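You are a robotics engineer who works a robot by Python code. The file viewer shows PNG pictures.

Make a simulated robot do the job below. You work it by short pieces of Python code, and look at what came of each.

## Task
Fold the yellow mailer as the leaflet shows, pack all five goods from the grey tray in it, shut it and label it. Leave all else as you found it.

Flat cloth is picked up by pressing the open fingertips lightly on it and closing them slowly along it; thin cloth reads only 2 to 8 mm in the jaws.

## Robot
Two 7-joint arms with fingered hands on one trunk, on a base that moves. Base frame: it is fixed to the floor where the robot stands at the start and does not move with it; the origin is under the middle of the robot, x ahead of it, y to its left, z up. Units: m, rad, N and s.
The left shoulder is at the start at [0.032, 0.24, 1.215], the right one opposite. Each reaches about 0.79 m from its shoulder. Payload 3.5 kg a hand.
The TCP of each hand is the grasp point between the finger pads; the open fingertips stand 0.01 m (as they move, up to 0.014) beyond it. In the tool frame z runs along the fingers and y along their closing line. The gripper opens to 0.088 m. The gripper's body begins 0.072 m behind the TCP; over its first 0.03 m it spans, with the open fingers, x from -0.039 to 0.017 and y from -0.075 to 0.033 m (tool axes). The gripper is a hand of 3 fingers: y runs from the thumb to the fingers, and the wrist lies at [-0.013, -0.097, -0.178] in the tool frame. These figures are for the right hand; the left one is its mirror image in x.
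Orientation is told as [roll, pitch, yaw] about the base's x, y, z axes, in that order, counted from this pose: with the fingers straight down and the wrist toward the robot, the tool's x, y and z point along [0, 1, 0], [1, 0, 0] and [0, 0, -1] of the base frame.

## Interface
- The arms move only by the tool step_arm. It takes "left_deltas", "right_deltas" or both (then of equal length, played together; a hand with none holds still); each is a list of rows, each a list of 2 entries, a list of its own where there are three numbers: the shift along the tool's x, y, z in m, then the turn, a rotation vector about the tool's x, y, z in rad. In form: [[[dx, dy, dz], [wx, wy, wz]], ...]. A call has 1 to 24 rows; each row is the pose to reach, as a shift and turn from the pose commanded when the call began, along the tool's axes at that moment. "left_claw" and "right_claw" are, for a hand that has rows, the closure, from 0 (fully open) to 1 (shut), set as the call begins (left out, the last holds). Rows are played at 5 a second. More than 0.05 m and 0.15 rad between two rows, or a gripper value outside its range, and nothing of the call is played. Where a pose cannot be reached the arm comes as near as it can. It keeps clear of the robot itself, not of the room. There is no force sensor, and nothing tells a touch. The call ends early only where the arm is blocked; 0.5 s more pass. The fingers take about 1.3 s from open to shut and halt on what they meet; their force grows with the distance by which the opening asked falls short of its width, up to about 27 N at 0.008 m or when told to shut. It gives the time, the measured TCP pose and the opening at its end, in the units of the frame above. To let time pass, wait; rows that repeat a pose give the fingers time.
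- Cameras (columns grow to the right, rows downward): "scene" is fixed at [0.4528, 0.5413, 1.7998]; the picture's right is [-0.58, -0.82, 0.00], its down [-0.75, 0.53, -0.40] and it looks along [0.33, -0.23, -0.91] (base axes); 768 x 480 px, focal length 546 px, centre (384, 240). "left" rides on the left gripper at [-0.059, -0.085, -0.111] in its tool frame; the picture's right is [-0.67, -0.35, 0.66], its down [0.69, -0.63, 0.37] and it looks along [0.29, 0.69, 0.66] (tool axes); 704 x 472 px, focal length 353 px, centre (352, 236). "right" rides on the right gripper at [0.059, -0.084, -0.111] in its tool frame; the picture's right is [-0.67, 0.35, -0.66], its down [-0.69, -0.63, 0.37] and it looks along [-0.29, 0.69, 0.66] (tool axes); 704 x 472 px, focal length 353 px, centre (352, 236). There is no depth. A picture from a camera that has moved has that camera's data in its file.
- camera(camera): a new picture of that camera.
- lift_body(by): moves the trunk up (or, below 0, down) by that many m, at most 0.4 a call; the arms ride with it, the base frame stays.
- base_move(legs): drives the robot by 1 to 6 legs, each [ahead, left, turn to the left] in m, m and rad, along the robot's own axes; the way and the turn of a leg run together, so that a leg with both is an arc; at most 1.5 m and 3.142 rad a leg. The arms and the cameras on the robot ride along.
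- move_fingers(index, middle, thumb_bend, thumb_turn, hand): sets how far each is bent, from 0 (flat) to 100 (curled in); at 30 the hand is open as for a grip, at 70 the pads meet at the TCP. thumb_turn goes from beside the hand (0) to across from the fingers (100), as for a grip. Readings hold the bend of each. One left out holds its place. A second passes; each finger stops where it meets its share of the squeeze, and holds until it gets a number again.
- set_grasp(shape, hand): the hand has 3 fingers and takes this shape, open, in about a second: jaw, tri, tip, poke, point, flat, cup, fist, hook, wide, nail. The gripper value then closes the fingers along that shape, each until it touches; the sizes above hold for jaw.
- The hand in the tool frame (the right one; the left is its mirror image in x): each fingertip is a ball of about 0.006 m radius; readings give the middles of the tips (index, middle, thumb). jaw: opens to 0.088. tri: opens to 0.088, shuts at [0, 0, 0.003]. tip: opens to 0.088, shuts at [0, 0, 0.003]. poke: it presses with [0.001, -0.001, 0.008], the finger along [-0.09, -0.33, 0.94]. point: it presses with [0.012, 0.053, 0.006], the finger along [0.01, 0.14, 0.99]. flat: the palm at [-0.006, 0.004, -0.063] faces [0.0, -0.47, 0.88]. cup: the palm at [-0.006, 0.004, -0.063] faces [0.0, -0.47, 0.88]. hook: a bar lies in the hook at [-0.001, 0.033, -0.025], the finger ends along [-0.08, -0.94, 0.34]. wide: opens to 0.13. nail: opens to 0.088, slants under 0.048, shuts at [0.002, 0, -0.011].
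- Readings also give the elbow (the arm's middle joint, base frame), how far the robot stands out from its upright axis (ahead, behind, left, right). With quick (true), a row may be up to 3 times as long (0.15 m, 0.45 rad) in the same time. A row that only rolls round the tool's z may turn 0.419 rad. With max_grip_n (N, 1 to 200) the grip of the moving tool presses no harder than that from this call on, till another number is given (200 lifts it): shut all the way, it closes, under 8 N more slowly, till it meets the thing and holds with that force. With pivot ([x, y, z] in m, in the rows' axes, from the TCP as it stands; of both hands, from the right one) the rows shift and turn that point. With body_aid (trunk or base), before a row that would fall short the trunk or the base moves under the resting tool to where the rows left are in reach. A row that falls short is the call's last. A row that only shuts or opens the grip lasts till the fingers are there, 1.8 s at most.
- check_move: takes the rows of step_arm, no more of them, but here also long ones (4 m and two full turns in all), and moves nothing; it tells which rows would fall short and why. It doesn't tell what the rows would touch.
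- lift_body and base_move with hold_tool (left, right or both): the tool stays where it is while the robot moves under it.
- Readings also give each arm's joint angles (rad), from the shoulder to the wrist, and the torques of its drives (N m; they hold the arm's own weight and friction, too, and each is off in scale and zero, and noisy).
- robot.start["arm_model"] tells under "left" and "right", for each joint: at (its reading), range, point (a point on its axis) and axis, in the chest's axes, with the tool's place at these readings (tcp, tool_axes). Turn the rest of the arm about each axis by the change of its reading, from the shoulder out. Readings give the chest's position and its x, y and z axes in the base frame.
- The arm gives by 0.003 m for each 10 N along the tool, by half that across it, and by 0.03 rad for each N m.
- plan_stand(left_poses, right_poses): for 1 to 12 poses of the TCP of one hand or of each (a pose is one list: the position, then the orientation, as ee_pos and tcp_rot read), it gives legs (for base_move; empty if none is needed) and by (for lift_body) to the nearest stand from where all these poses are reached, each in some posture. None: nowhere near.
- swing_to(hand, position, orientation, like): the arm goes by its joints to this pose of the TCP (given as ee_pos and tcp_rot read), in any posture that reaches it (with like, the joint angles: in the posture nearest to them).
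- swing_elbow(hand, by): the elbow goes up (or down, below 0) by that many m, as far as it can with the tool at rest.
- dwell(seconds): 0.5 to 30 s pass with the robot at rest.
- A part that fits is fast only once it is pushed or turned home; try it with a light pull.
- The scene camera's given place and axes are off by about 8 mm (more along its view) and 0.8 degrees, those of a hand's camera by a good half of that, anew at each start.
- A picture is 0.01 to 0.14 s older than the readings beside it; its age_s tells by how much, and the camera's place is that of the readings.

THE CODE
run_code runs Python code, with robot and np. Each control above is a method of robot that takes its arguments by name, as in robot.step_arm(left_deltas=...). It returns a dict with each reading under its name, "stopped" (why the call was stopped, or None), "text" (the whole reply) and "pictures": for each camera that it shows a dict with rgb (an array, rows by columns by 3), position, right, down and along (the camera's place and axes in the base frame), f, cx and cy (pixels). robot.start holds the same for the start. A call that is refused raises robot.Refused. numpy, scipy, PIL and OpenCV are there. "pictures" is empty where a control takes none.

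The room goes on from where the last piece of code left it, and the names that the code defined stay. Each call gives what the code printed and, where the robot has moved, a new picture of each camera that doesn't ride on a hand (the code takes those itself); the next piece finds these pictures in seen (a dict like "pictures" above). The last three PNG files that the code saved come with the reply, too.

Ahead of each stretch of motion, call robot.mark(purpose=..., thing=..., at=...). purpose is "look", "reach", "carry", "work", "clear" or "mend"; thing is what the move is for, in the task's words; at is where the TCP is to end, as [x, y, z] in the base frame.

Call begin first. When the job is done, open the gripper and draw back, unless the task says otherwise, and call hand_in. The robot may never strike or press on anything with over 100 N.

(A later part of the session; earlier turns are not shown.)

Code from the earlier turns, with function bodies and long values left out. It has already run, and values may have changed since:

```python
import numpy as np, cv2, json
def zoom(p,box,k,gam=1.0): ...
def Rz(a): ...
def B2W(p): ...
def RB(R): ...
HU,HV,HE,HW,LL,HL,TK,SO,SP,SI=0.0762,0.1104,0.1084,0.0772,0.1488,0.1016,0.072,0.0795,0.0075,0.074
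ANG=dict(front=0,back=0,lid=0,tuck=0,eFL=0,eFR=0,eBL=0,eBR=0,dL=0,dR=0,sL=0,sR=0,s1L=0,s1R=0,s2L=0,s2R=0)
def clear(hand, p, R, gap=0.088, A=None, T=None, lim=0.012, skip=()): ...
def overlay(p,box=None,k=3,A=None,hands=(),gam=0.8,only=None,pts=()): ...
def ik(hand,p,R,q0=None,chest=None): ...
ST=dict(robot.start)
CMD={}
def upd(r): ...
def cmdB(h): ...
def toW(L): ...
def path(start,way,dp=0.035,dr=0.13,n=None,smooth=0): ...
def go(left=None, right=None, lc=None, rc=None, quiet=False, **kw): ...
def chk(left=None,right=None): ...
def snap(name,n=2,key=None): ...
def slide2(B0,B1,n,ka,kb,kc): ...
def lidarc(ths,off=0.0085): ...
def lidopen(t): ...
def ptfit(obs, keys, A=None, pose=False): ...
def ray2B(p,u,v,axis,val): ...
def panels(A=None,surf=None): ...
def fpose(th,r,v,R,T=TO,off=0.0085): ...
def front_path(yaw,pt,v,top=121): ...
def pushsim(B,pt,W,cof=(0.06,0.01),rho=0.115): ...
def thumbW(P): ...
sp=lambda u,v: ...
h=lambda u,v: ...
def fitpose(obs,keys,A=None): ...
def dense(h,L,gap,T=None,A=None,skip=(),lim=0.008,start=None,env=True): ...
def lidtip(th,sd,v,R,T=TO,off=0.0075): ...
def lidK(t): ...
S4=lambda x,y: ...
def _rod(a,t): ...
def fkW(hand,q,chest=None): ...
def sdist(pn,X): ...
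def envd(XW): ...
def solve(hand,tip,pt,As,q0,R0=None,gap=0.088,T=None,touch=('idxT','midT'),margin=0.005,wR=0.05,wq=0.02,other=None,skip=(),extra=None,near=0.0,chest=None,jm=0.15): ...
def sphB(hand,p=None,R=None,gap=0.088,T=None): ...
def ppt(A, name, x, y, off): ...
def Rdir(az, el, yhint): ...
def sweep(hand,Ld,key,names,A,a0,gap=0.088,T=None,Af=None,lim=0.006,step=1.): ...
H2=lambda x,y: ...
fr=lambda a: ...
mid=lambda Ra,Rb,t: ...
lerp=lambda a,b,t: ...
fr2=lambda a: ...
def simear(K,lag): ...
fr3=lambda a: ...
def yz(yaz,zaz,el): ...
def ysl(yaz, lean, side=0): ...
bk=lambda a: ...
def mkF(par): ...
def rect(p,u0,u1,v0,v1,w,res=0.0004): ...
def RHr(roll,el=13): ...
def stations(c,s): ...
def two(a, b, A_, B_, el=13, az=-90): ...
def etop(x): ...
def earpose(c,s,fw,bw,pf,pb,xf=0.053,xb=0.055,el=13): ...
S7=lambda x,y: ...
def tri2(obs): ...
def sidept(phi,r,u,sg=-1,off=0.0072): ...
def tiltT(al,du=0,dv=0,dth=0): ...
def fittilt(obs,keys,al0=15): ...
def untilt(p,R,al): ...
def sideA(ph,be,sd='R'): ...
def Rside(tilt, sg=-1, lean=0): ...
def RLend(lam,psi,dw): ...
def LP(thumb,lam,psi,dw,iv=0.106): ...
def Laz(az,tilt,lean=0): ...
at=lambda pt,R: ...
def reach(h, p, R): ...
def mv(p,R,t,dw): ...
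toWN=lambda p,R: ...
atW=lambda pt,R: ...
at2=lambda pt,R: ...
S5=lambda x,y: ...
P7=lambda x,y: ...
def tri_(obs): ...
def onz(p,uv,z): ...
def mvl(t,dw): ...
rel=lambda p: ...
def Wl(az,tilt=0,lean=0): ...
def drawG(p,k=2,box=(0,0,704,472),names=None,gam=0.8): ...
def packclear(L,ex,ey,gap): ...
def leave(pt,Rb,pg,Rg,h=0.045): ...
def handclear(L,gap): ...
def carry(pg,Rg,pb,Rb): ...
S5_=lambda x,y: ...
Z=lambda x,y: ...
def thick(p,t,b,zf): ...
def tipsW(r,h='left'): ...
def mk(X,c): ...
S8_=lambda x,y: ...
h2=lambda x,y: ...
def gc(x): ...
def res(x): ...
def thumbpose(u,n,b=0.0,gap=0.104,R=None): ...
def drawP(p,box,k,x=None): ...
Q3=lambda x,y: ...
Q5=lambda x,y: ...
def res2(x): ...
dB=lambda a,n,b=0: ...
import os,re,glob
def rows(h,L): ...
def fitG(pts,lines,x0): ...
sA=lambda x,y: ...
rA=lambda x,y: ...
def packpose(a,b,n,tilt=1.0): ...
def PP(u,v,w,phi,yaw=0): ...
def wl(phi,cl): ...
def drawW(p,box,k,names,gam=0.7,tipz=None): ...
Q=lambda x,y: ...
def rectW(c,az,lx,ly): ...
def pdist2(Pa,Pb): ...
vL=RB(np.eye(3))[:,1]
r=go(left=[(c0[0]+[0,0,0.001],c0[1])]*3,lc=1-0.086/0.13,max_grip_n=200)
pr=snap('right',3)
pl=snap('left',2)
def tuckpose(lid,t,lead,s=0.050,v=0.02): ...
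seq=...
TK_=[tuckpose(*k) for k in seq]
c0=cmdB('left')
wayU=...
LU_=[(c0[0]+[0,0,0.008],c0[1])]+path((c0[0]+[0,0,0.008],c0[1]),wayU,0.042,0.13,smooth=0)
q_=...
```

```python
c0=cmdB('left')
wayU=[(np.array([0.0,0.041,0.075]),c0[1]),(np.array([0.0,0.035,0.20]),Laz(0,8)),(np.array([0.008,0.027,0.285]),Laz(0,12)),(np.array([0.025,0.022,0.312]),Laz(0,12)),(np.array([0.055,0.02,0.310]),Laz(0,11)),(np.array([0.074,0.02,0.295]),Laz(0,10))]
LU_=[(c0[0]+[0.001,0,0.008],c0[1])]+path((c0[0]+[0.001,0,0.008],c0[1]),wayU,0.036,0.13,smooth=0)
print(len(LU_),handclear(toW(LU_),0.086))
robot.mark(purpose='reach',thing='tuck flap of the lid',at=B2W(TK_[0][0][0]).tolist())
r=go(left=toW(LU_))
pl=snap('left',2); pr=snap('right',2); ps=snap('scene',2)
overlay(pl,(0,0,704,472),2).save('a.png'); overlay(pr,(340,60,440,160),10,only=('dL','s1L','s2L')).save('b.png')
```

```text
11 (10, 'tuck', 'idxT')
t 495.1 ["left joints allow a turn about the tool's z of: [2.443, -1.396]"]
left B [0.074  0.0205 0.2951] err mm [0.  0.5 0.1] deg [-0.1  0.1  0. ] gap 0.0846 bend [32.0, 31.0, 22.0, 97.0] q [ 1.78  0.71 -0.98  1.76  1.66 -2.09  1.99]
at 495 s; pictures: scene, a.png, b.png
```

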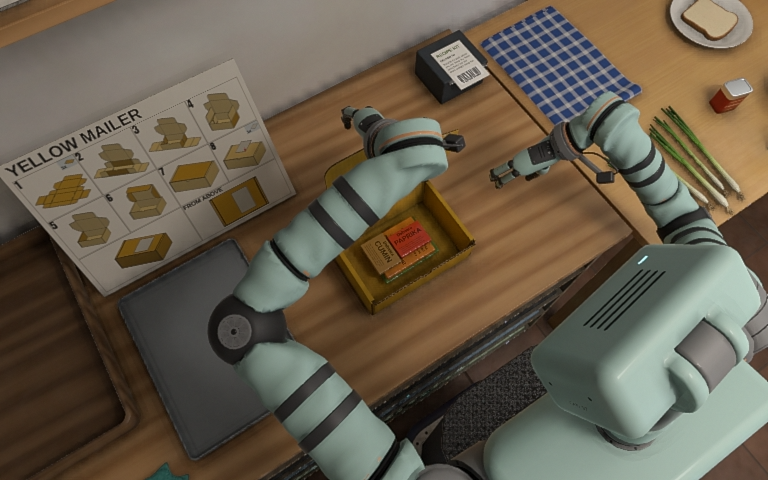

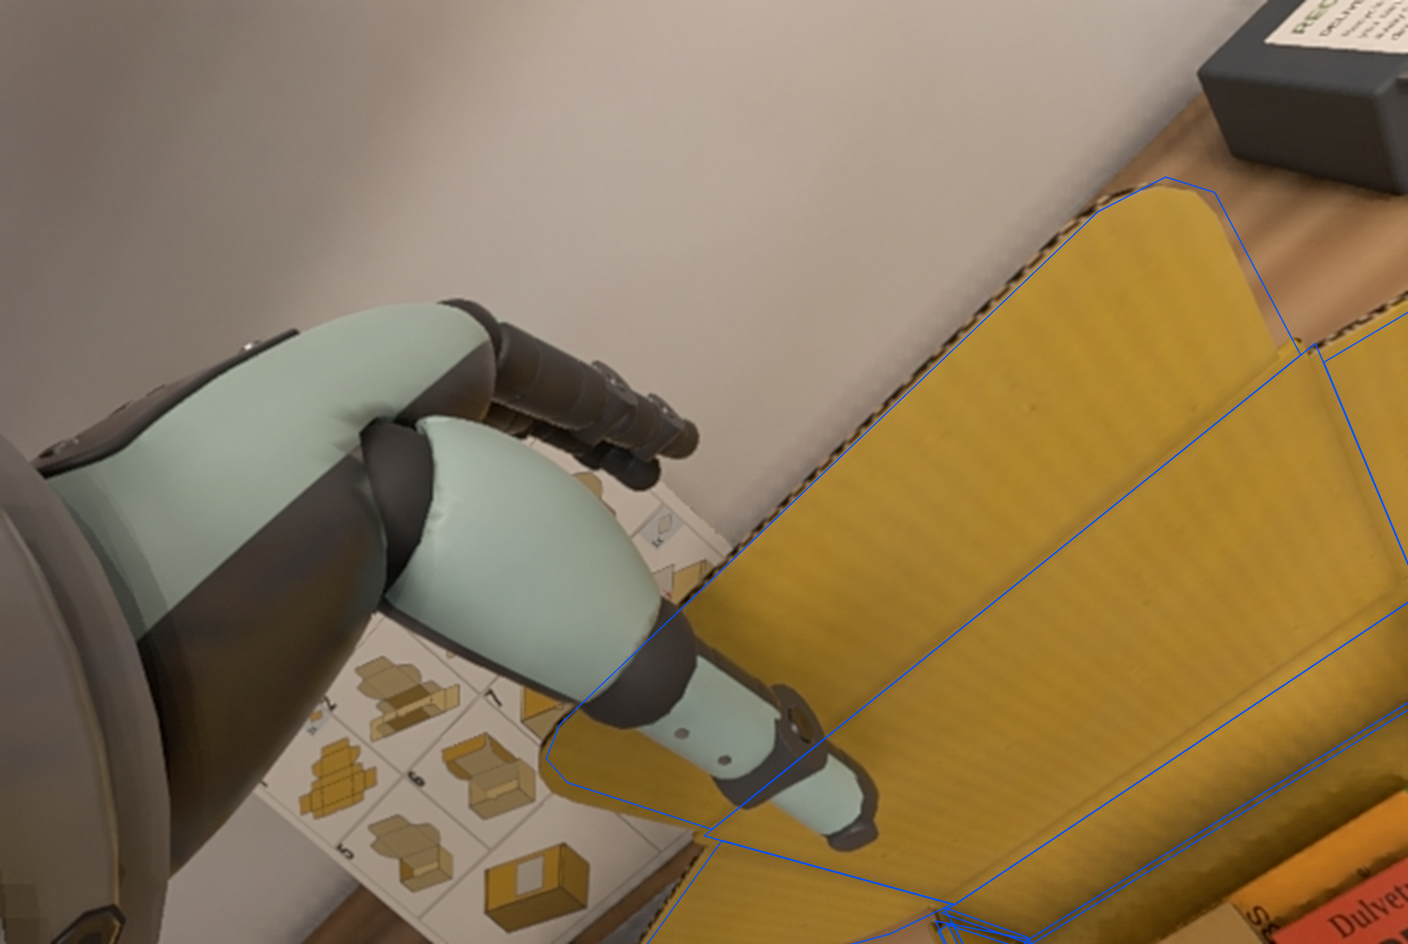

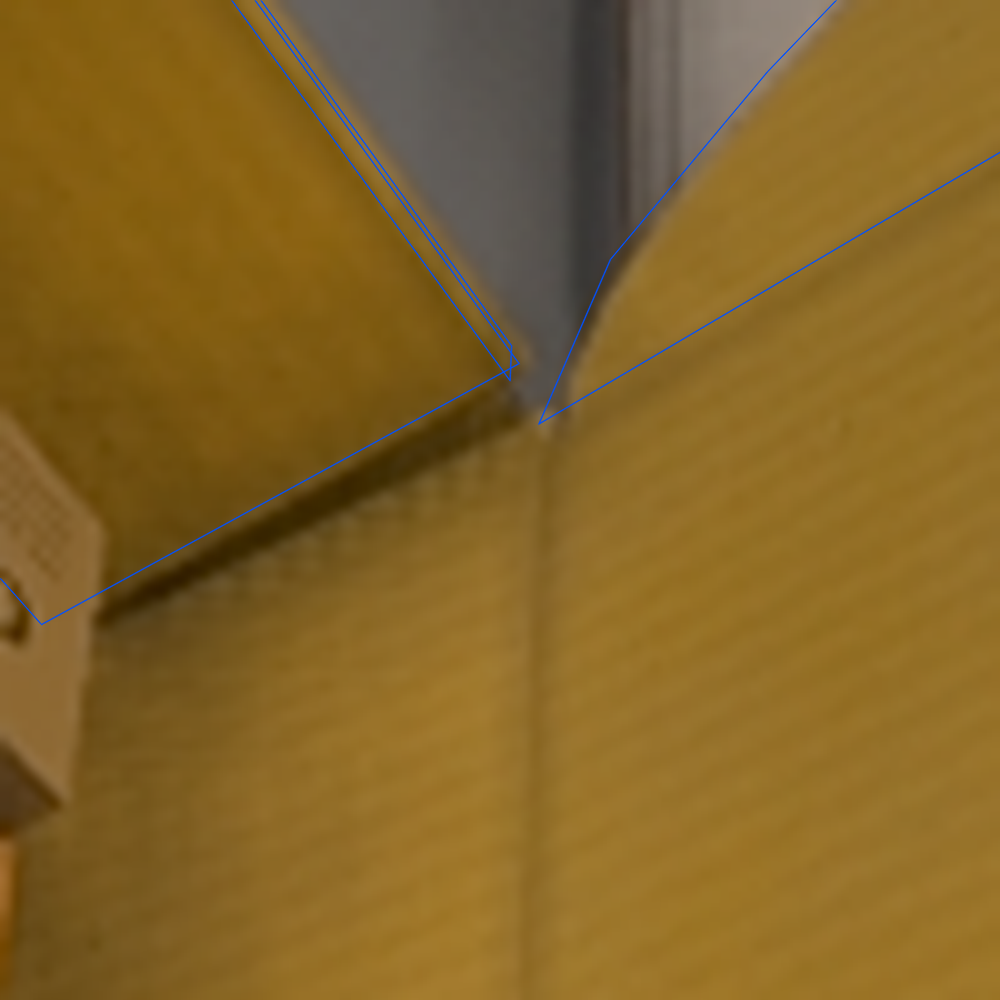

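```python
c0=cmdB('left'); P0=TK_[0][0]
r=go(left=toW([((c0[0]+P0[0])/2,P0[1]),P0,P0,P0,P0,P0,P0,P0]),lc=1.0,max_grip_n=15); print(r['left_fingertips'])
if r['left_finger_gap']<0.012:
    LF=path(P0,[k[0] for k in TK_[1:]],0.02,0.125)
    robot.mark(purpose='work',thing='tuck flap of the lid',at=B2W(LF[-1][0]).tolist())
    r=go(left=toW(LF)); print(len(LF),r['left_fingertips'])
pl=snap('left',2); pr=snap('right',2); ps=snap('scene',2)
A={'lid':-21,'tuck':105}
overlay(pl,(0,0,704,472),2,A=A).save('a.png'); overlay(pr,(0,0,704,472),2,A=A).save('b.png'); overlay(ps,(260,90,500,330),4,A=A).save('c.png')
```

```text
t 497.1 ["left joints allow a turn about the tool's z of: [2.443, -1.396]"]
left B [0.0814 0.0182 0.2767] err mm [ 0.9 -1.8 -0.6] deg [ 0.1 -0.   0.1] gap 0.0527 bend [32.0, 55.0, 48.0, 100.0] q [ 1.74  0.7  -0.99  1.76  1.59 -2.05  1.98]
[[-0.0048, 0.0469, 0.0029], [0.0092, 0.0224, 0.0047], [0.0, -0.0305, 0.003]]
at 499 s; pictures: scene, a.png, b.png, c.png
```

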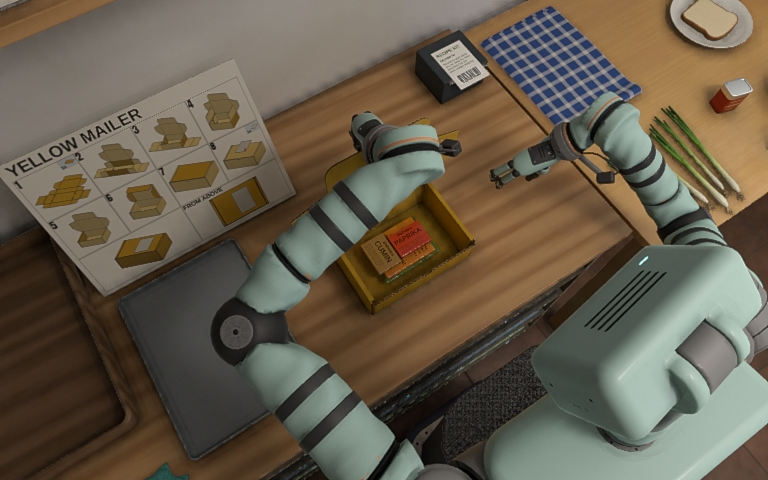

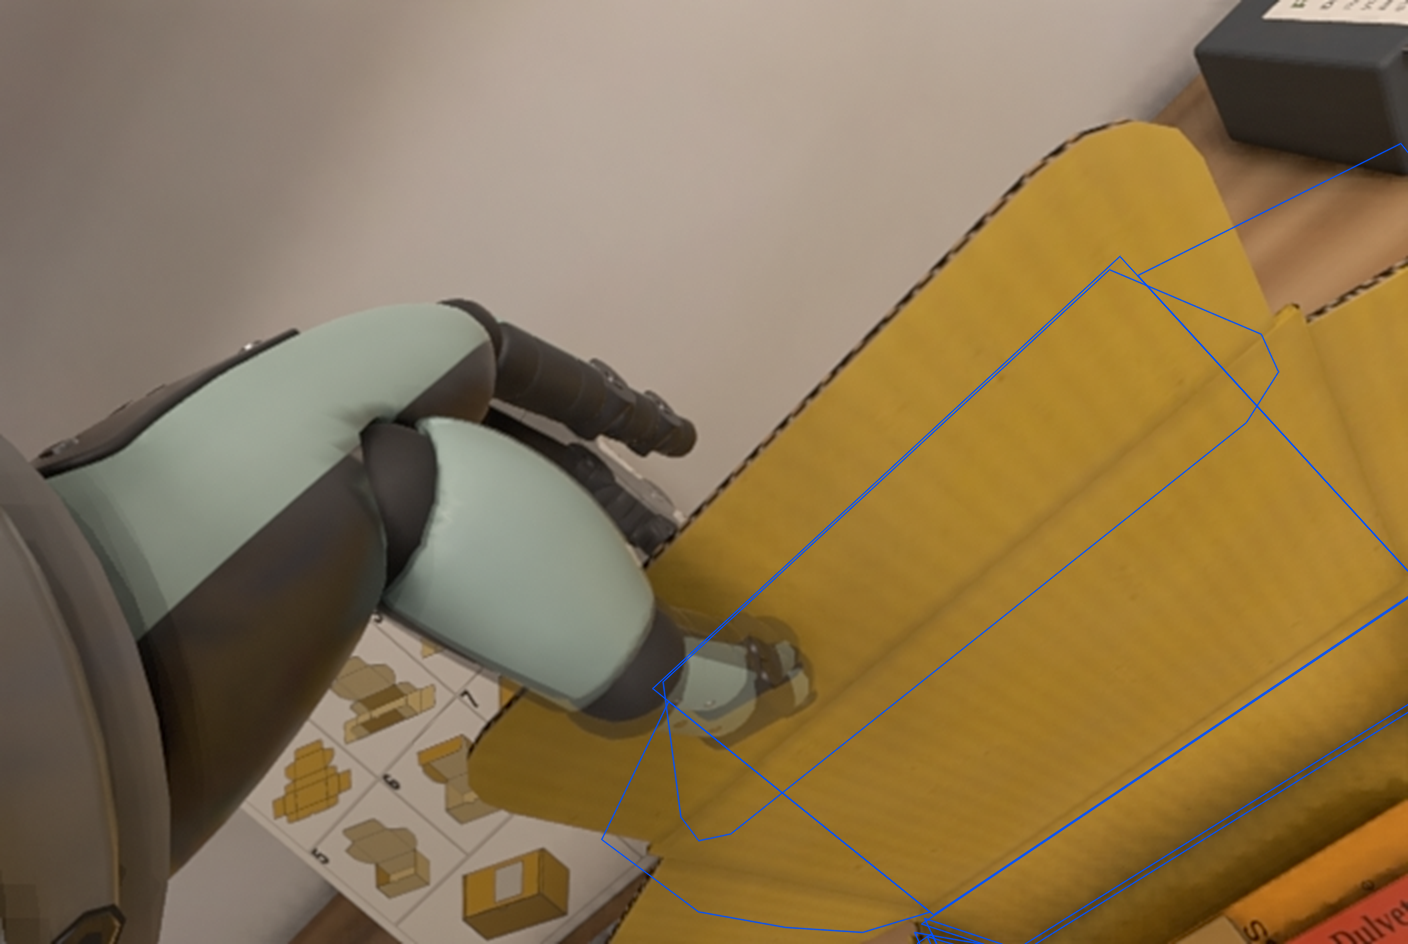

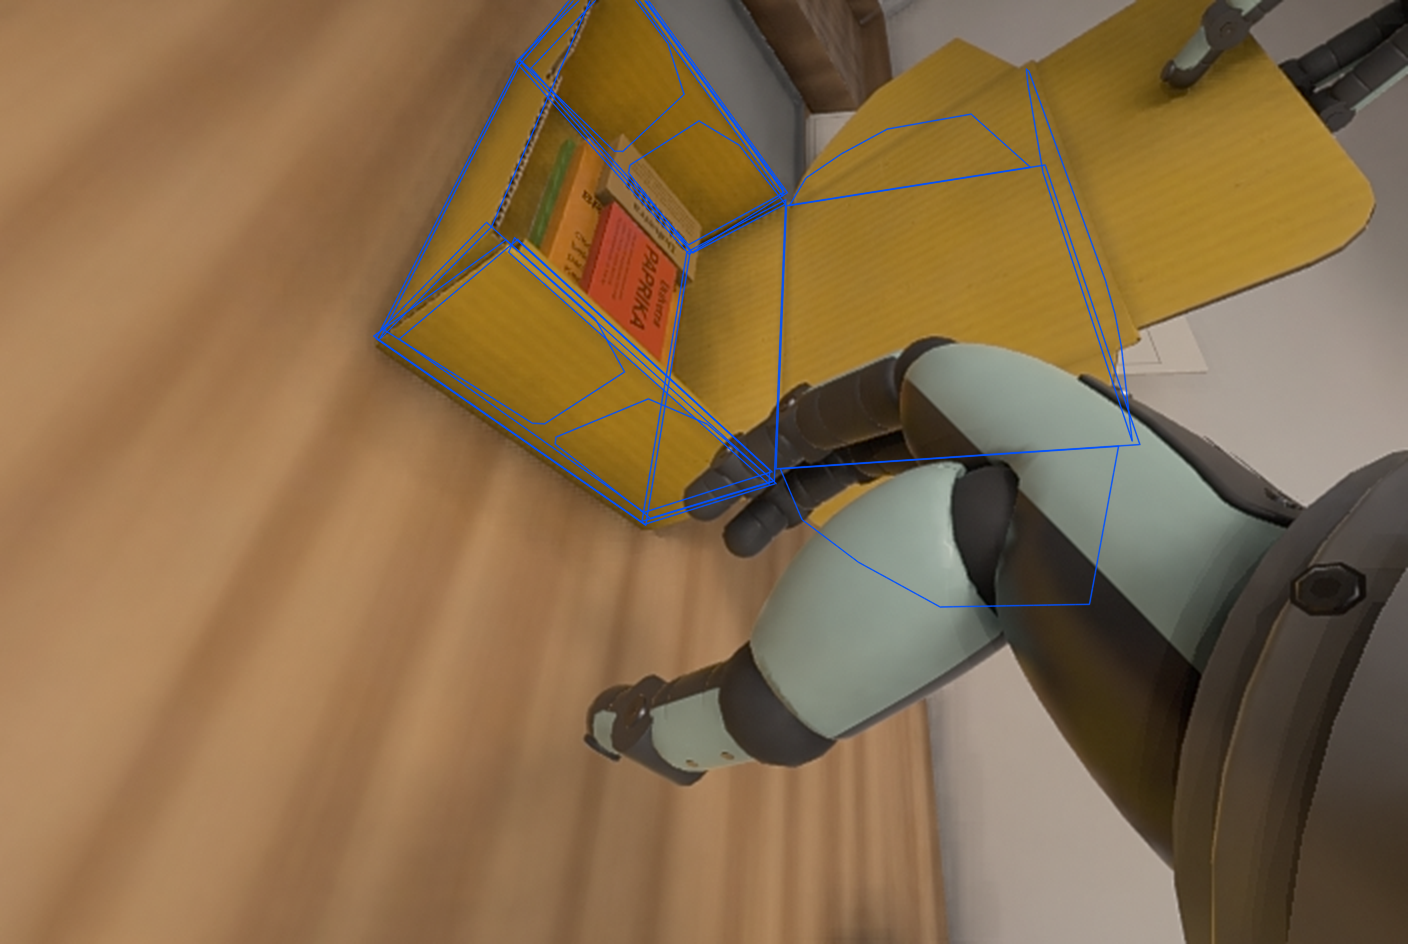

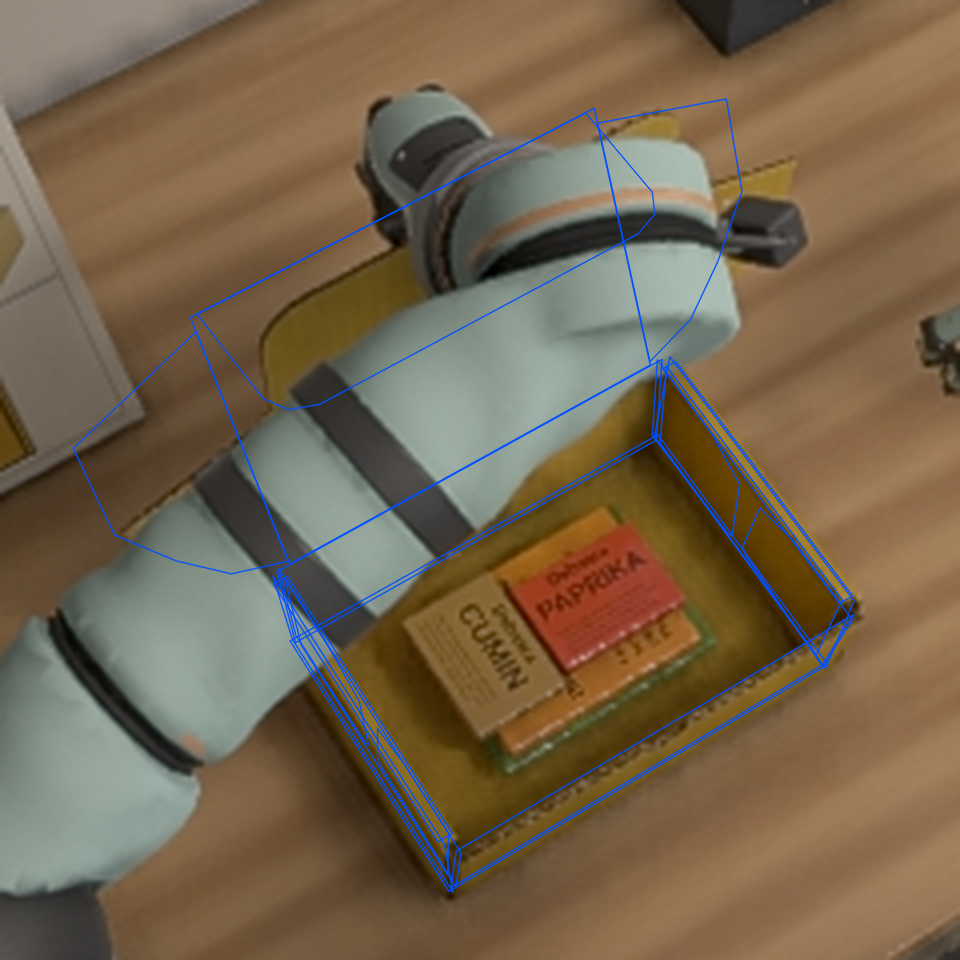

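```python
r=upd(robot.dwell(seconds=0.5)); print(r['left_finger_gap'],r['left_bend'],r['left_fingertips'])
pl=snap('left',1); pr=snap('right',1)
zoom(pl,(150,120,550,420),3,0.7).save('a.png'); zoom(pr,(500,0,704,150),6,0.7).save('b.png')
```

```text
0.0252 [36.0, 71.0, 66.0, 100.0] [[-0.0043, 0.0414, 0.0039], [0.0083, 0.0022, 0.0027], [0.0002, -0.0084, 0.002]]
at 499 s; pictures: scene, a.png, b.png
```

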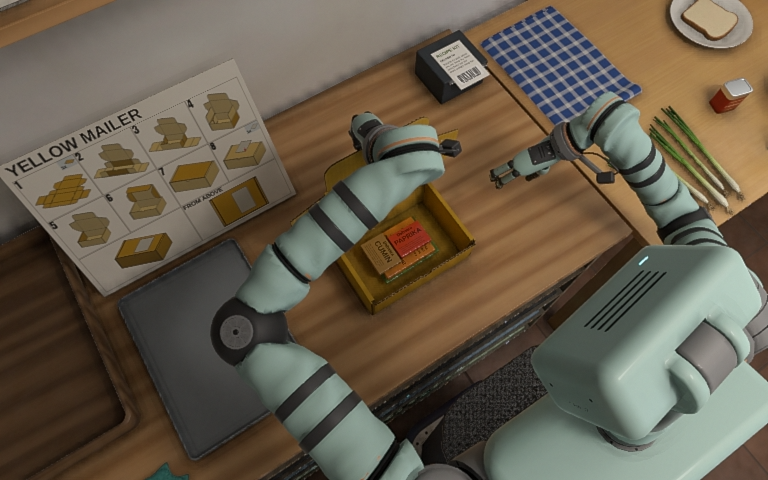

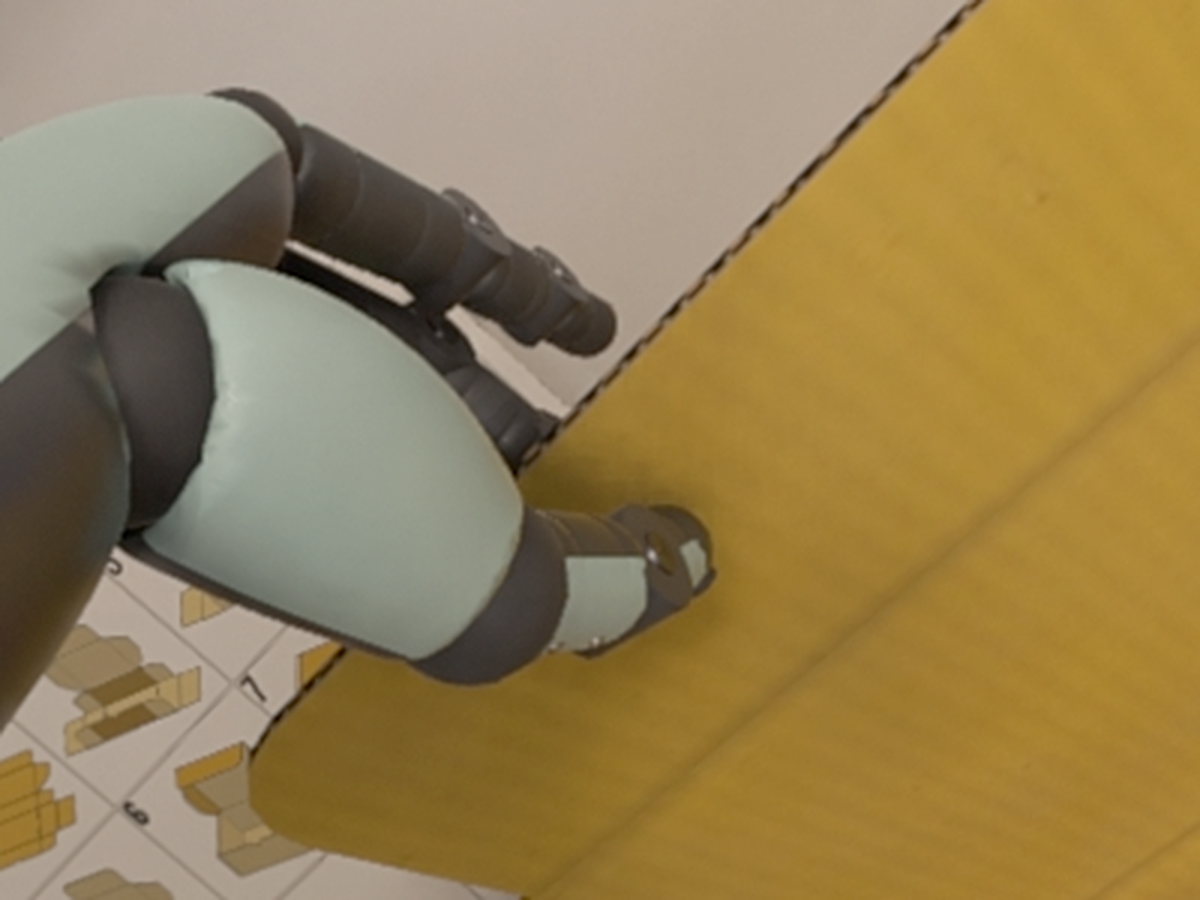

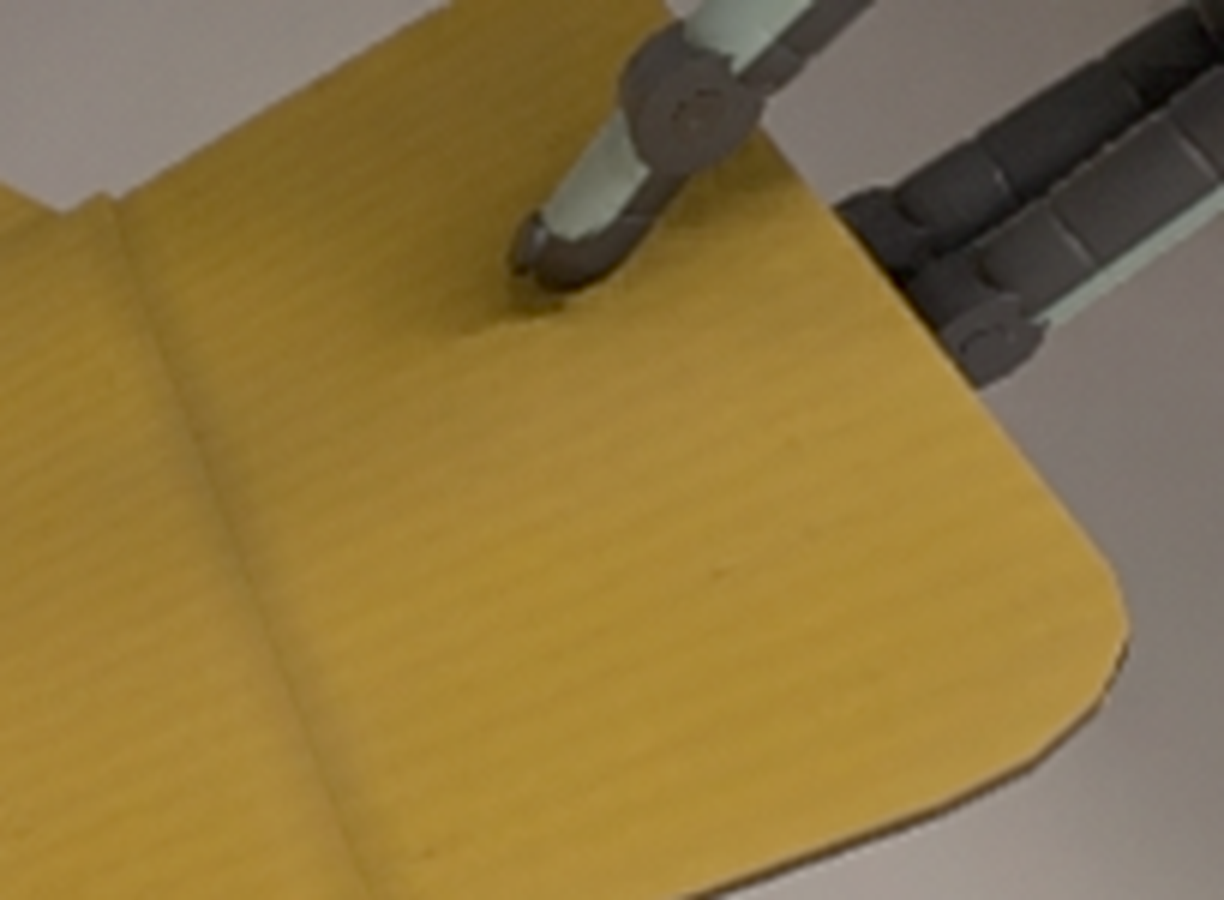

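```python
r=upd(robot.dwell(seconds=1.0)); print(r['left_finger_gap'],r['left_bend'],r['left_fingertips'])
if r['left_finger_gap']<0.012:
    LF=path(P0,[k[0] for k in TK_[1:]],0.02,0.125)
    robot.mark(purpose='work',thing='tuck flap of the lid',at=B2W(LF[-1][0]).tolist())
    r=go(left=toW(LF)); print(len(LF),r['left_fingertips'])
    A={'lid':-21,'tuck':105}
else: A=None
pl=snap('left',2); pr=snap('right',2); ps=snap('scene',2)
overlay(pl,(0,0,704,472),2,A=A).save('a.png'); overlay(pr,(0,0,704,472),2,A=A).save('b.png'); overlay(ps,(260,90,500,330),4,A=A).save('c.png')
```

```text
0.0229 [43.0, 71.0, 65.0, 100.0] [[-0.0056, 0.0327, 0.0064], [0.0108, 0.003, 0.0032], [-0.0004, -0.0063, 0.0008]]
at 500 s; pictures: scene, a.png, b.png, c.png
```

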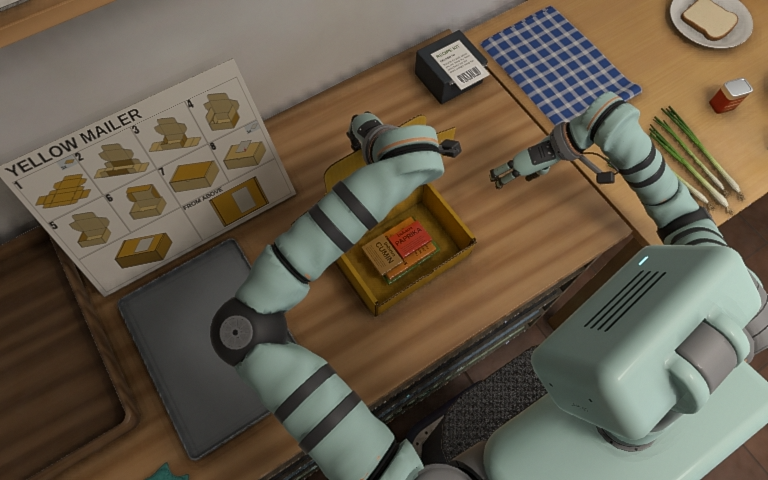

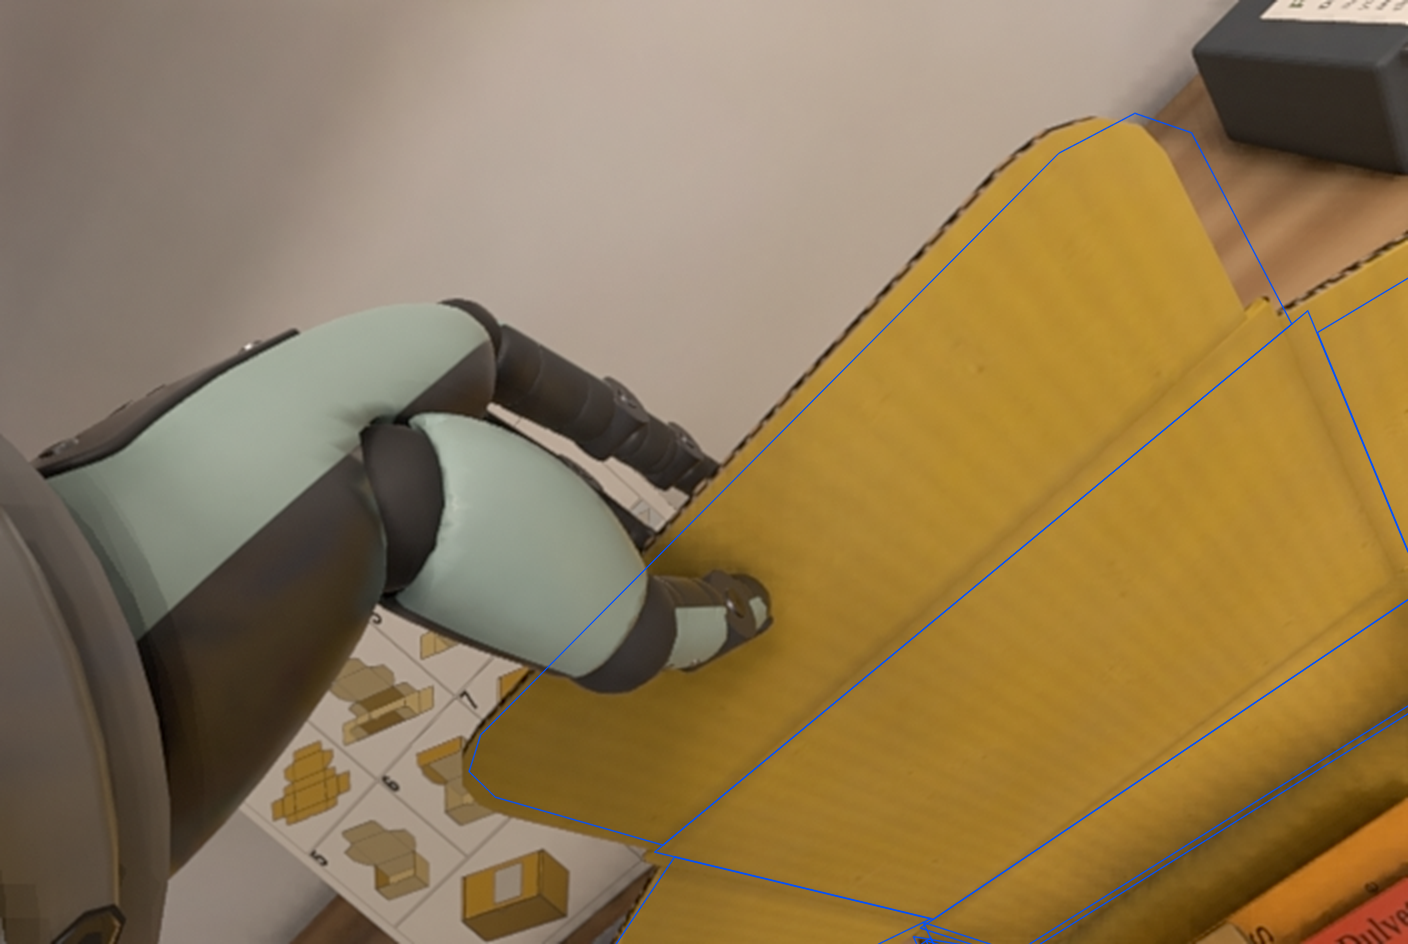

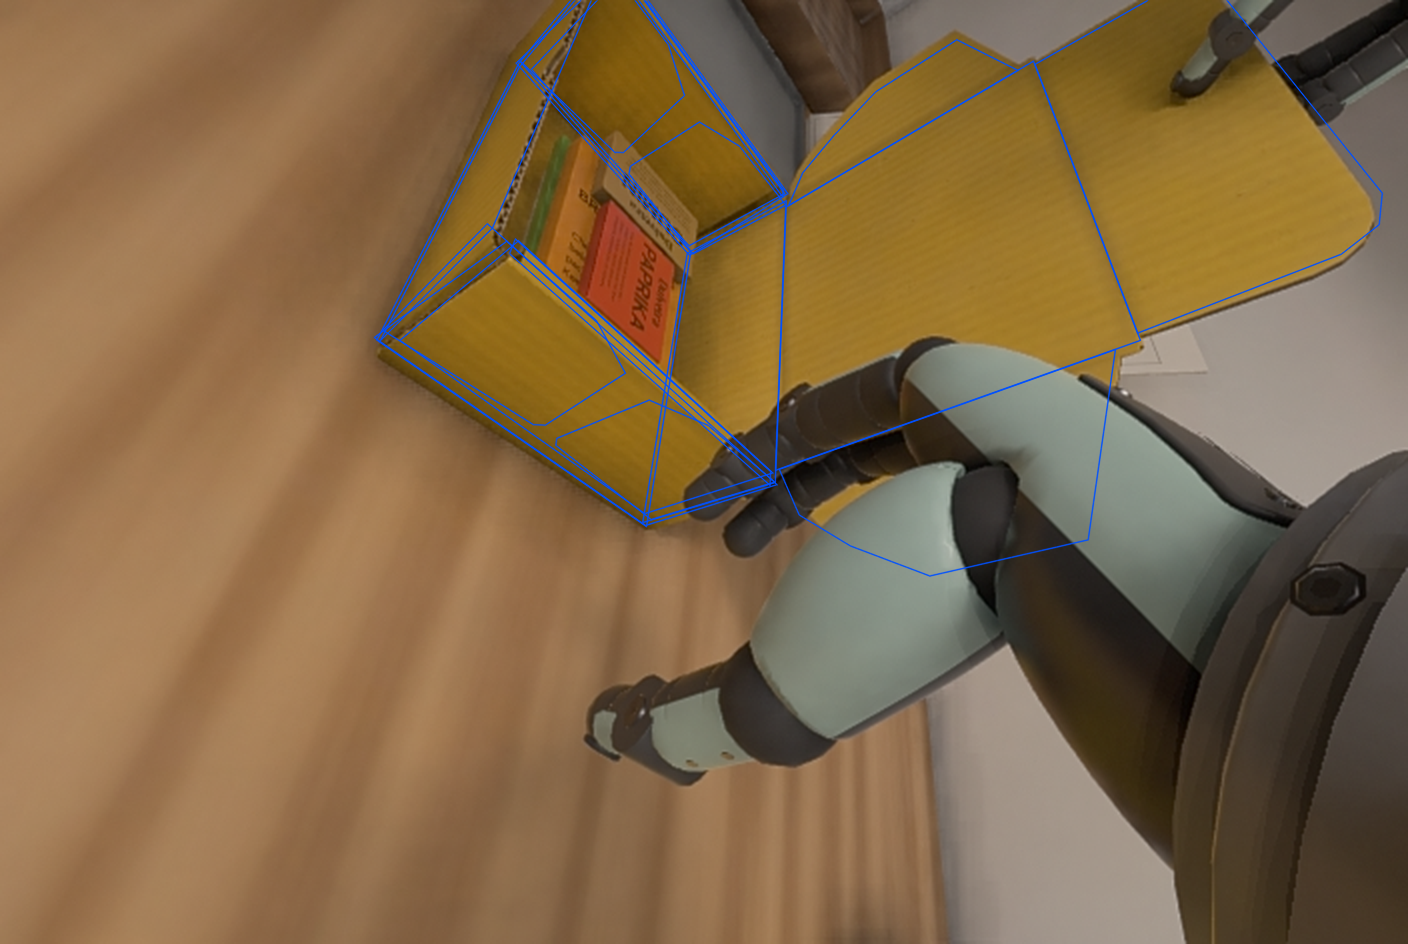

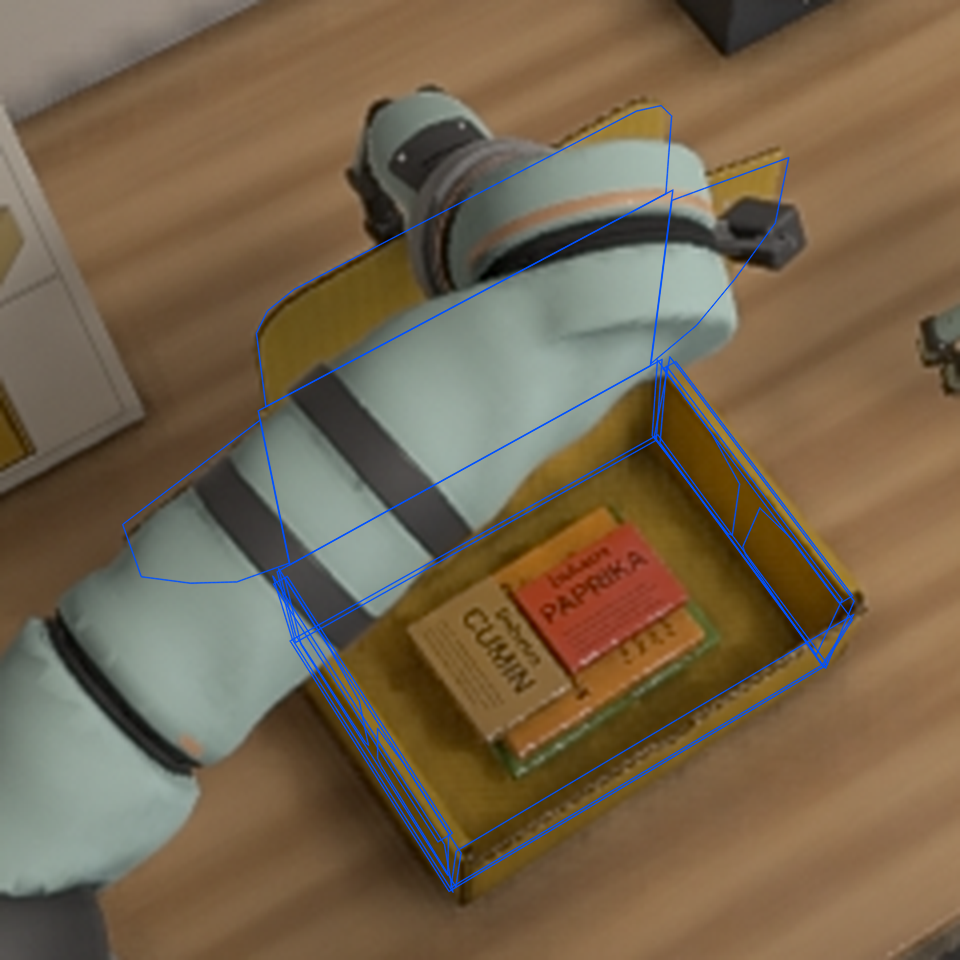

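```python
r=upd(robot.move_fingers(index=72,hand='left')); print(r['left_finger_gap'],r['left_bend'],r['left_fingertips'])
pl=snap('left',2); pr=snap('right',2); ps=snap('scene',2)
overlay(pl,(0,0,704,472),2).save('a.png'); overlay(pr,(0,0,704,472),2).save('b.png'); overlay(ps,(260,90,500,330),4).save('c.png')
```

```text
0.0023 [65.0, 71.0, 66.0, 100.0] [[-0.0046, 0.0093, 0.0047], [0.0098, 0.0033, 0.0045], [-0.0004, -0.0063, 0.0008]]
at 501 s; pictures: scene, a.png, b.png, c.png
```

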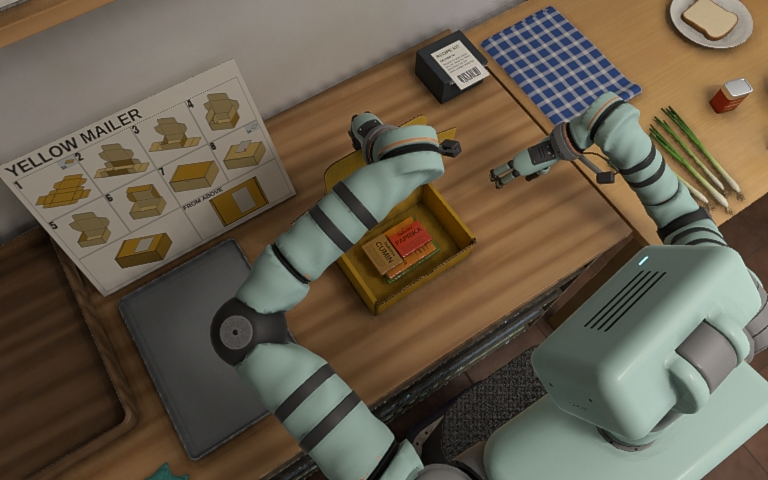

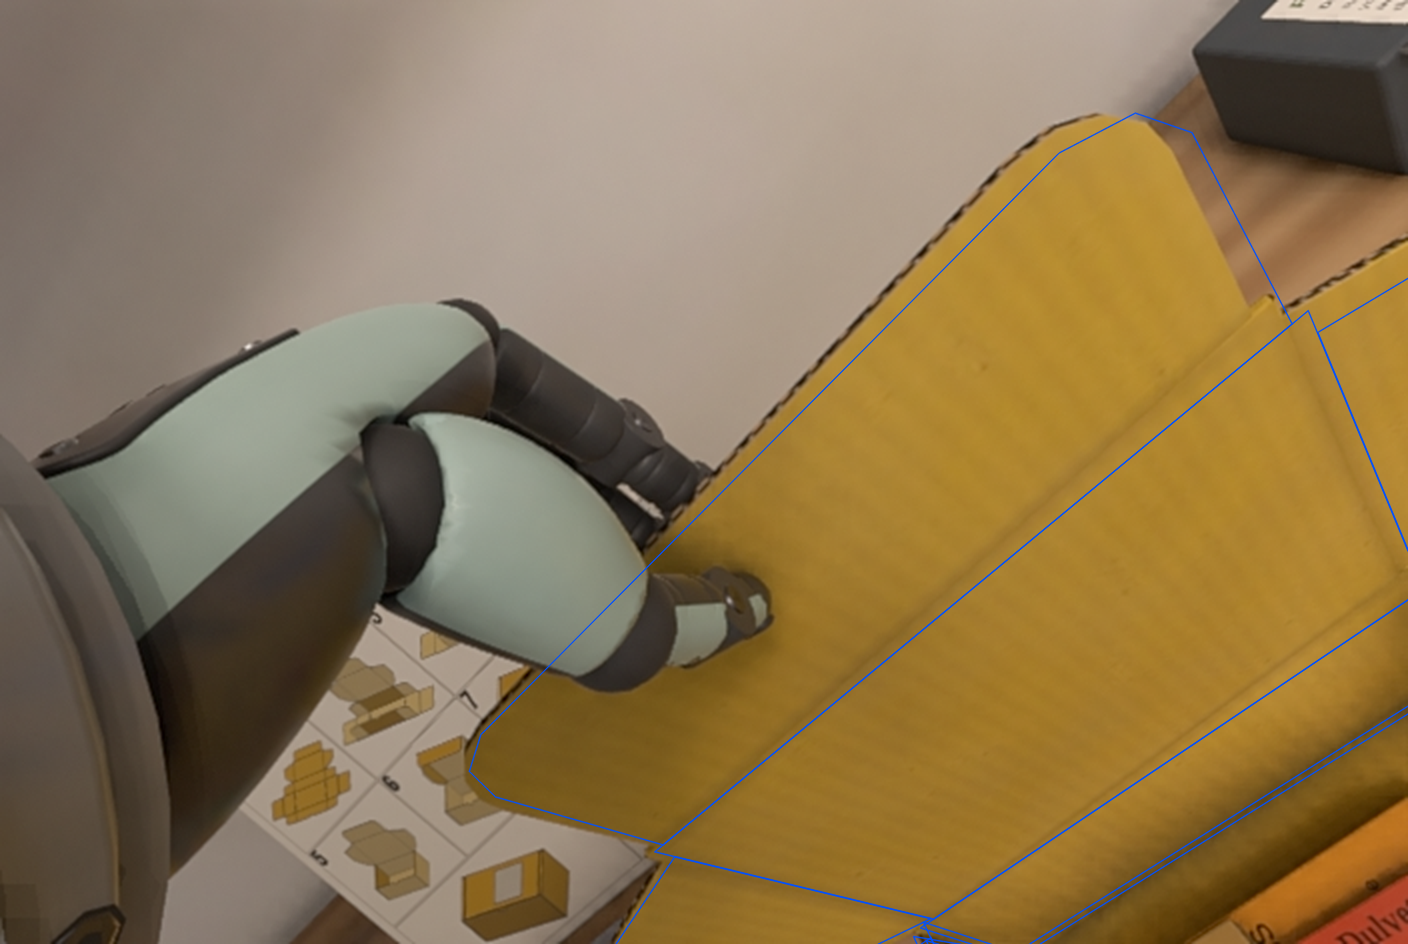

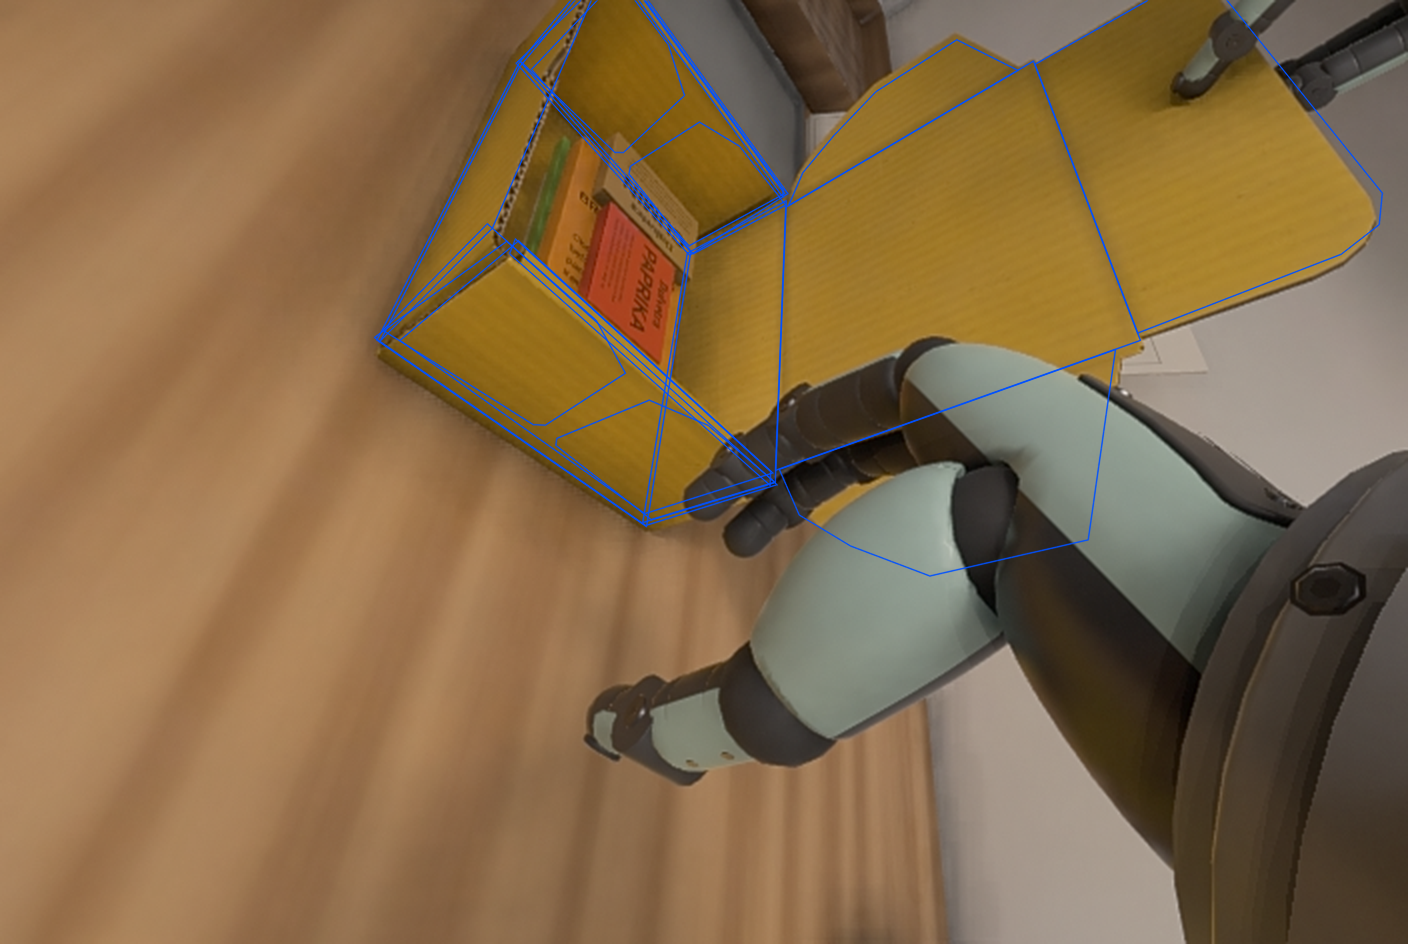

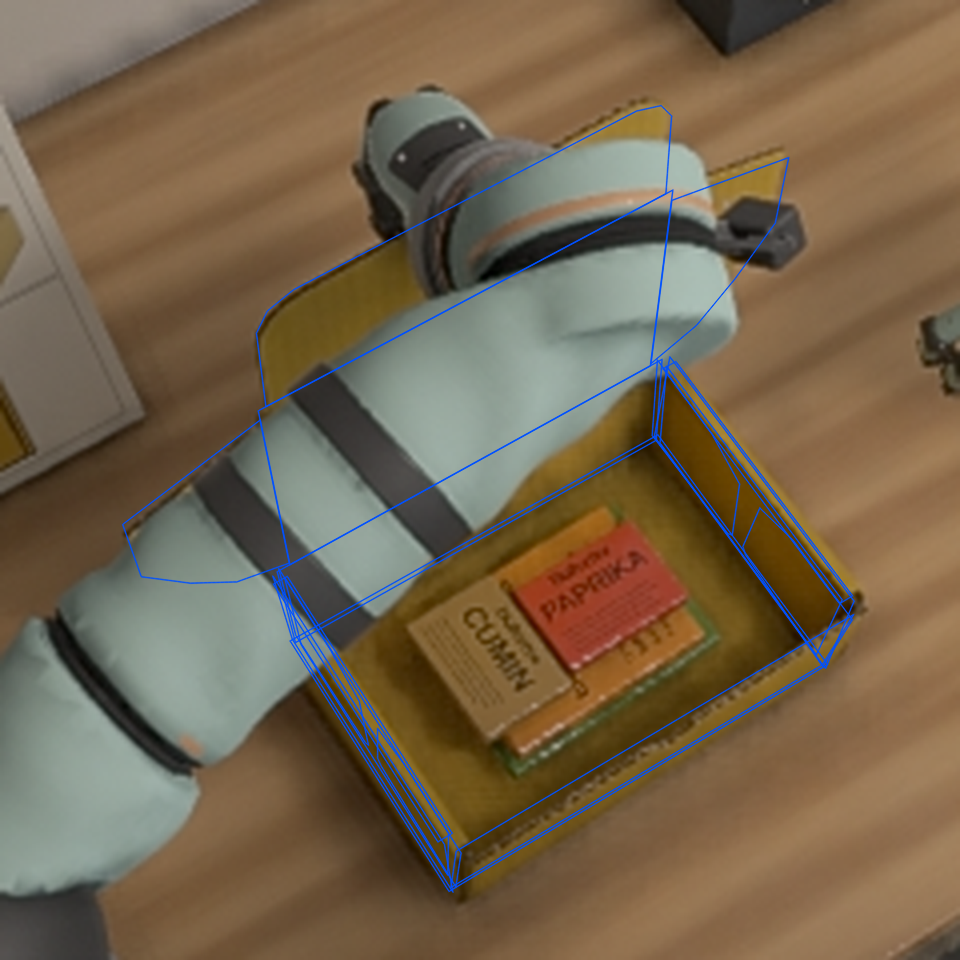

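```python
LF=path(P0,[k[0] for k in TK_[1:]],0.02,0.125)
robot.mark(purpose='work',thing='tuck flap of the lid',at=B2W(LF[-1][0]).tolist())
r=go(left=toW(LF)); print(len(LF),r['left_fingertips'])
A={'lid':-21,'tuck':105}
pl=snap('left',2); pr=snap('right',2); ps=snap('scene',2)
overlay(pl,(0,0,704,472),2,A=A).save('a.png'); overlay(pr,(0,0,704,472),2,A=A).save('b.png'); overlay(ps,(260,90,500,330),4,A=A).save('c.png')
```

```text
t 503.8 ["left joints allow a turn about the tool's z of: [2.618, -1.396]"]
left B [0.087  0.0185 0.2235] err mm [-2.3 -1.3  3.8] deg [ 0.1 -0.4 -0.1] gap 0.0001 bend [66.0, 66.0, 67.0, 100.0] q [ 1.41  0.61 -1.54  1.88 -0.09 -2.14  2.53]
11 [[-0.0054, 0.0103, 0.0041], [0.0131, 0.0082, 0.0051], [-0.0001, -0.0024, -0.0005]]
at 504 s; pictures: scene, a.png, b.png, c.png
```

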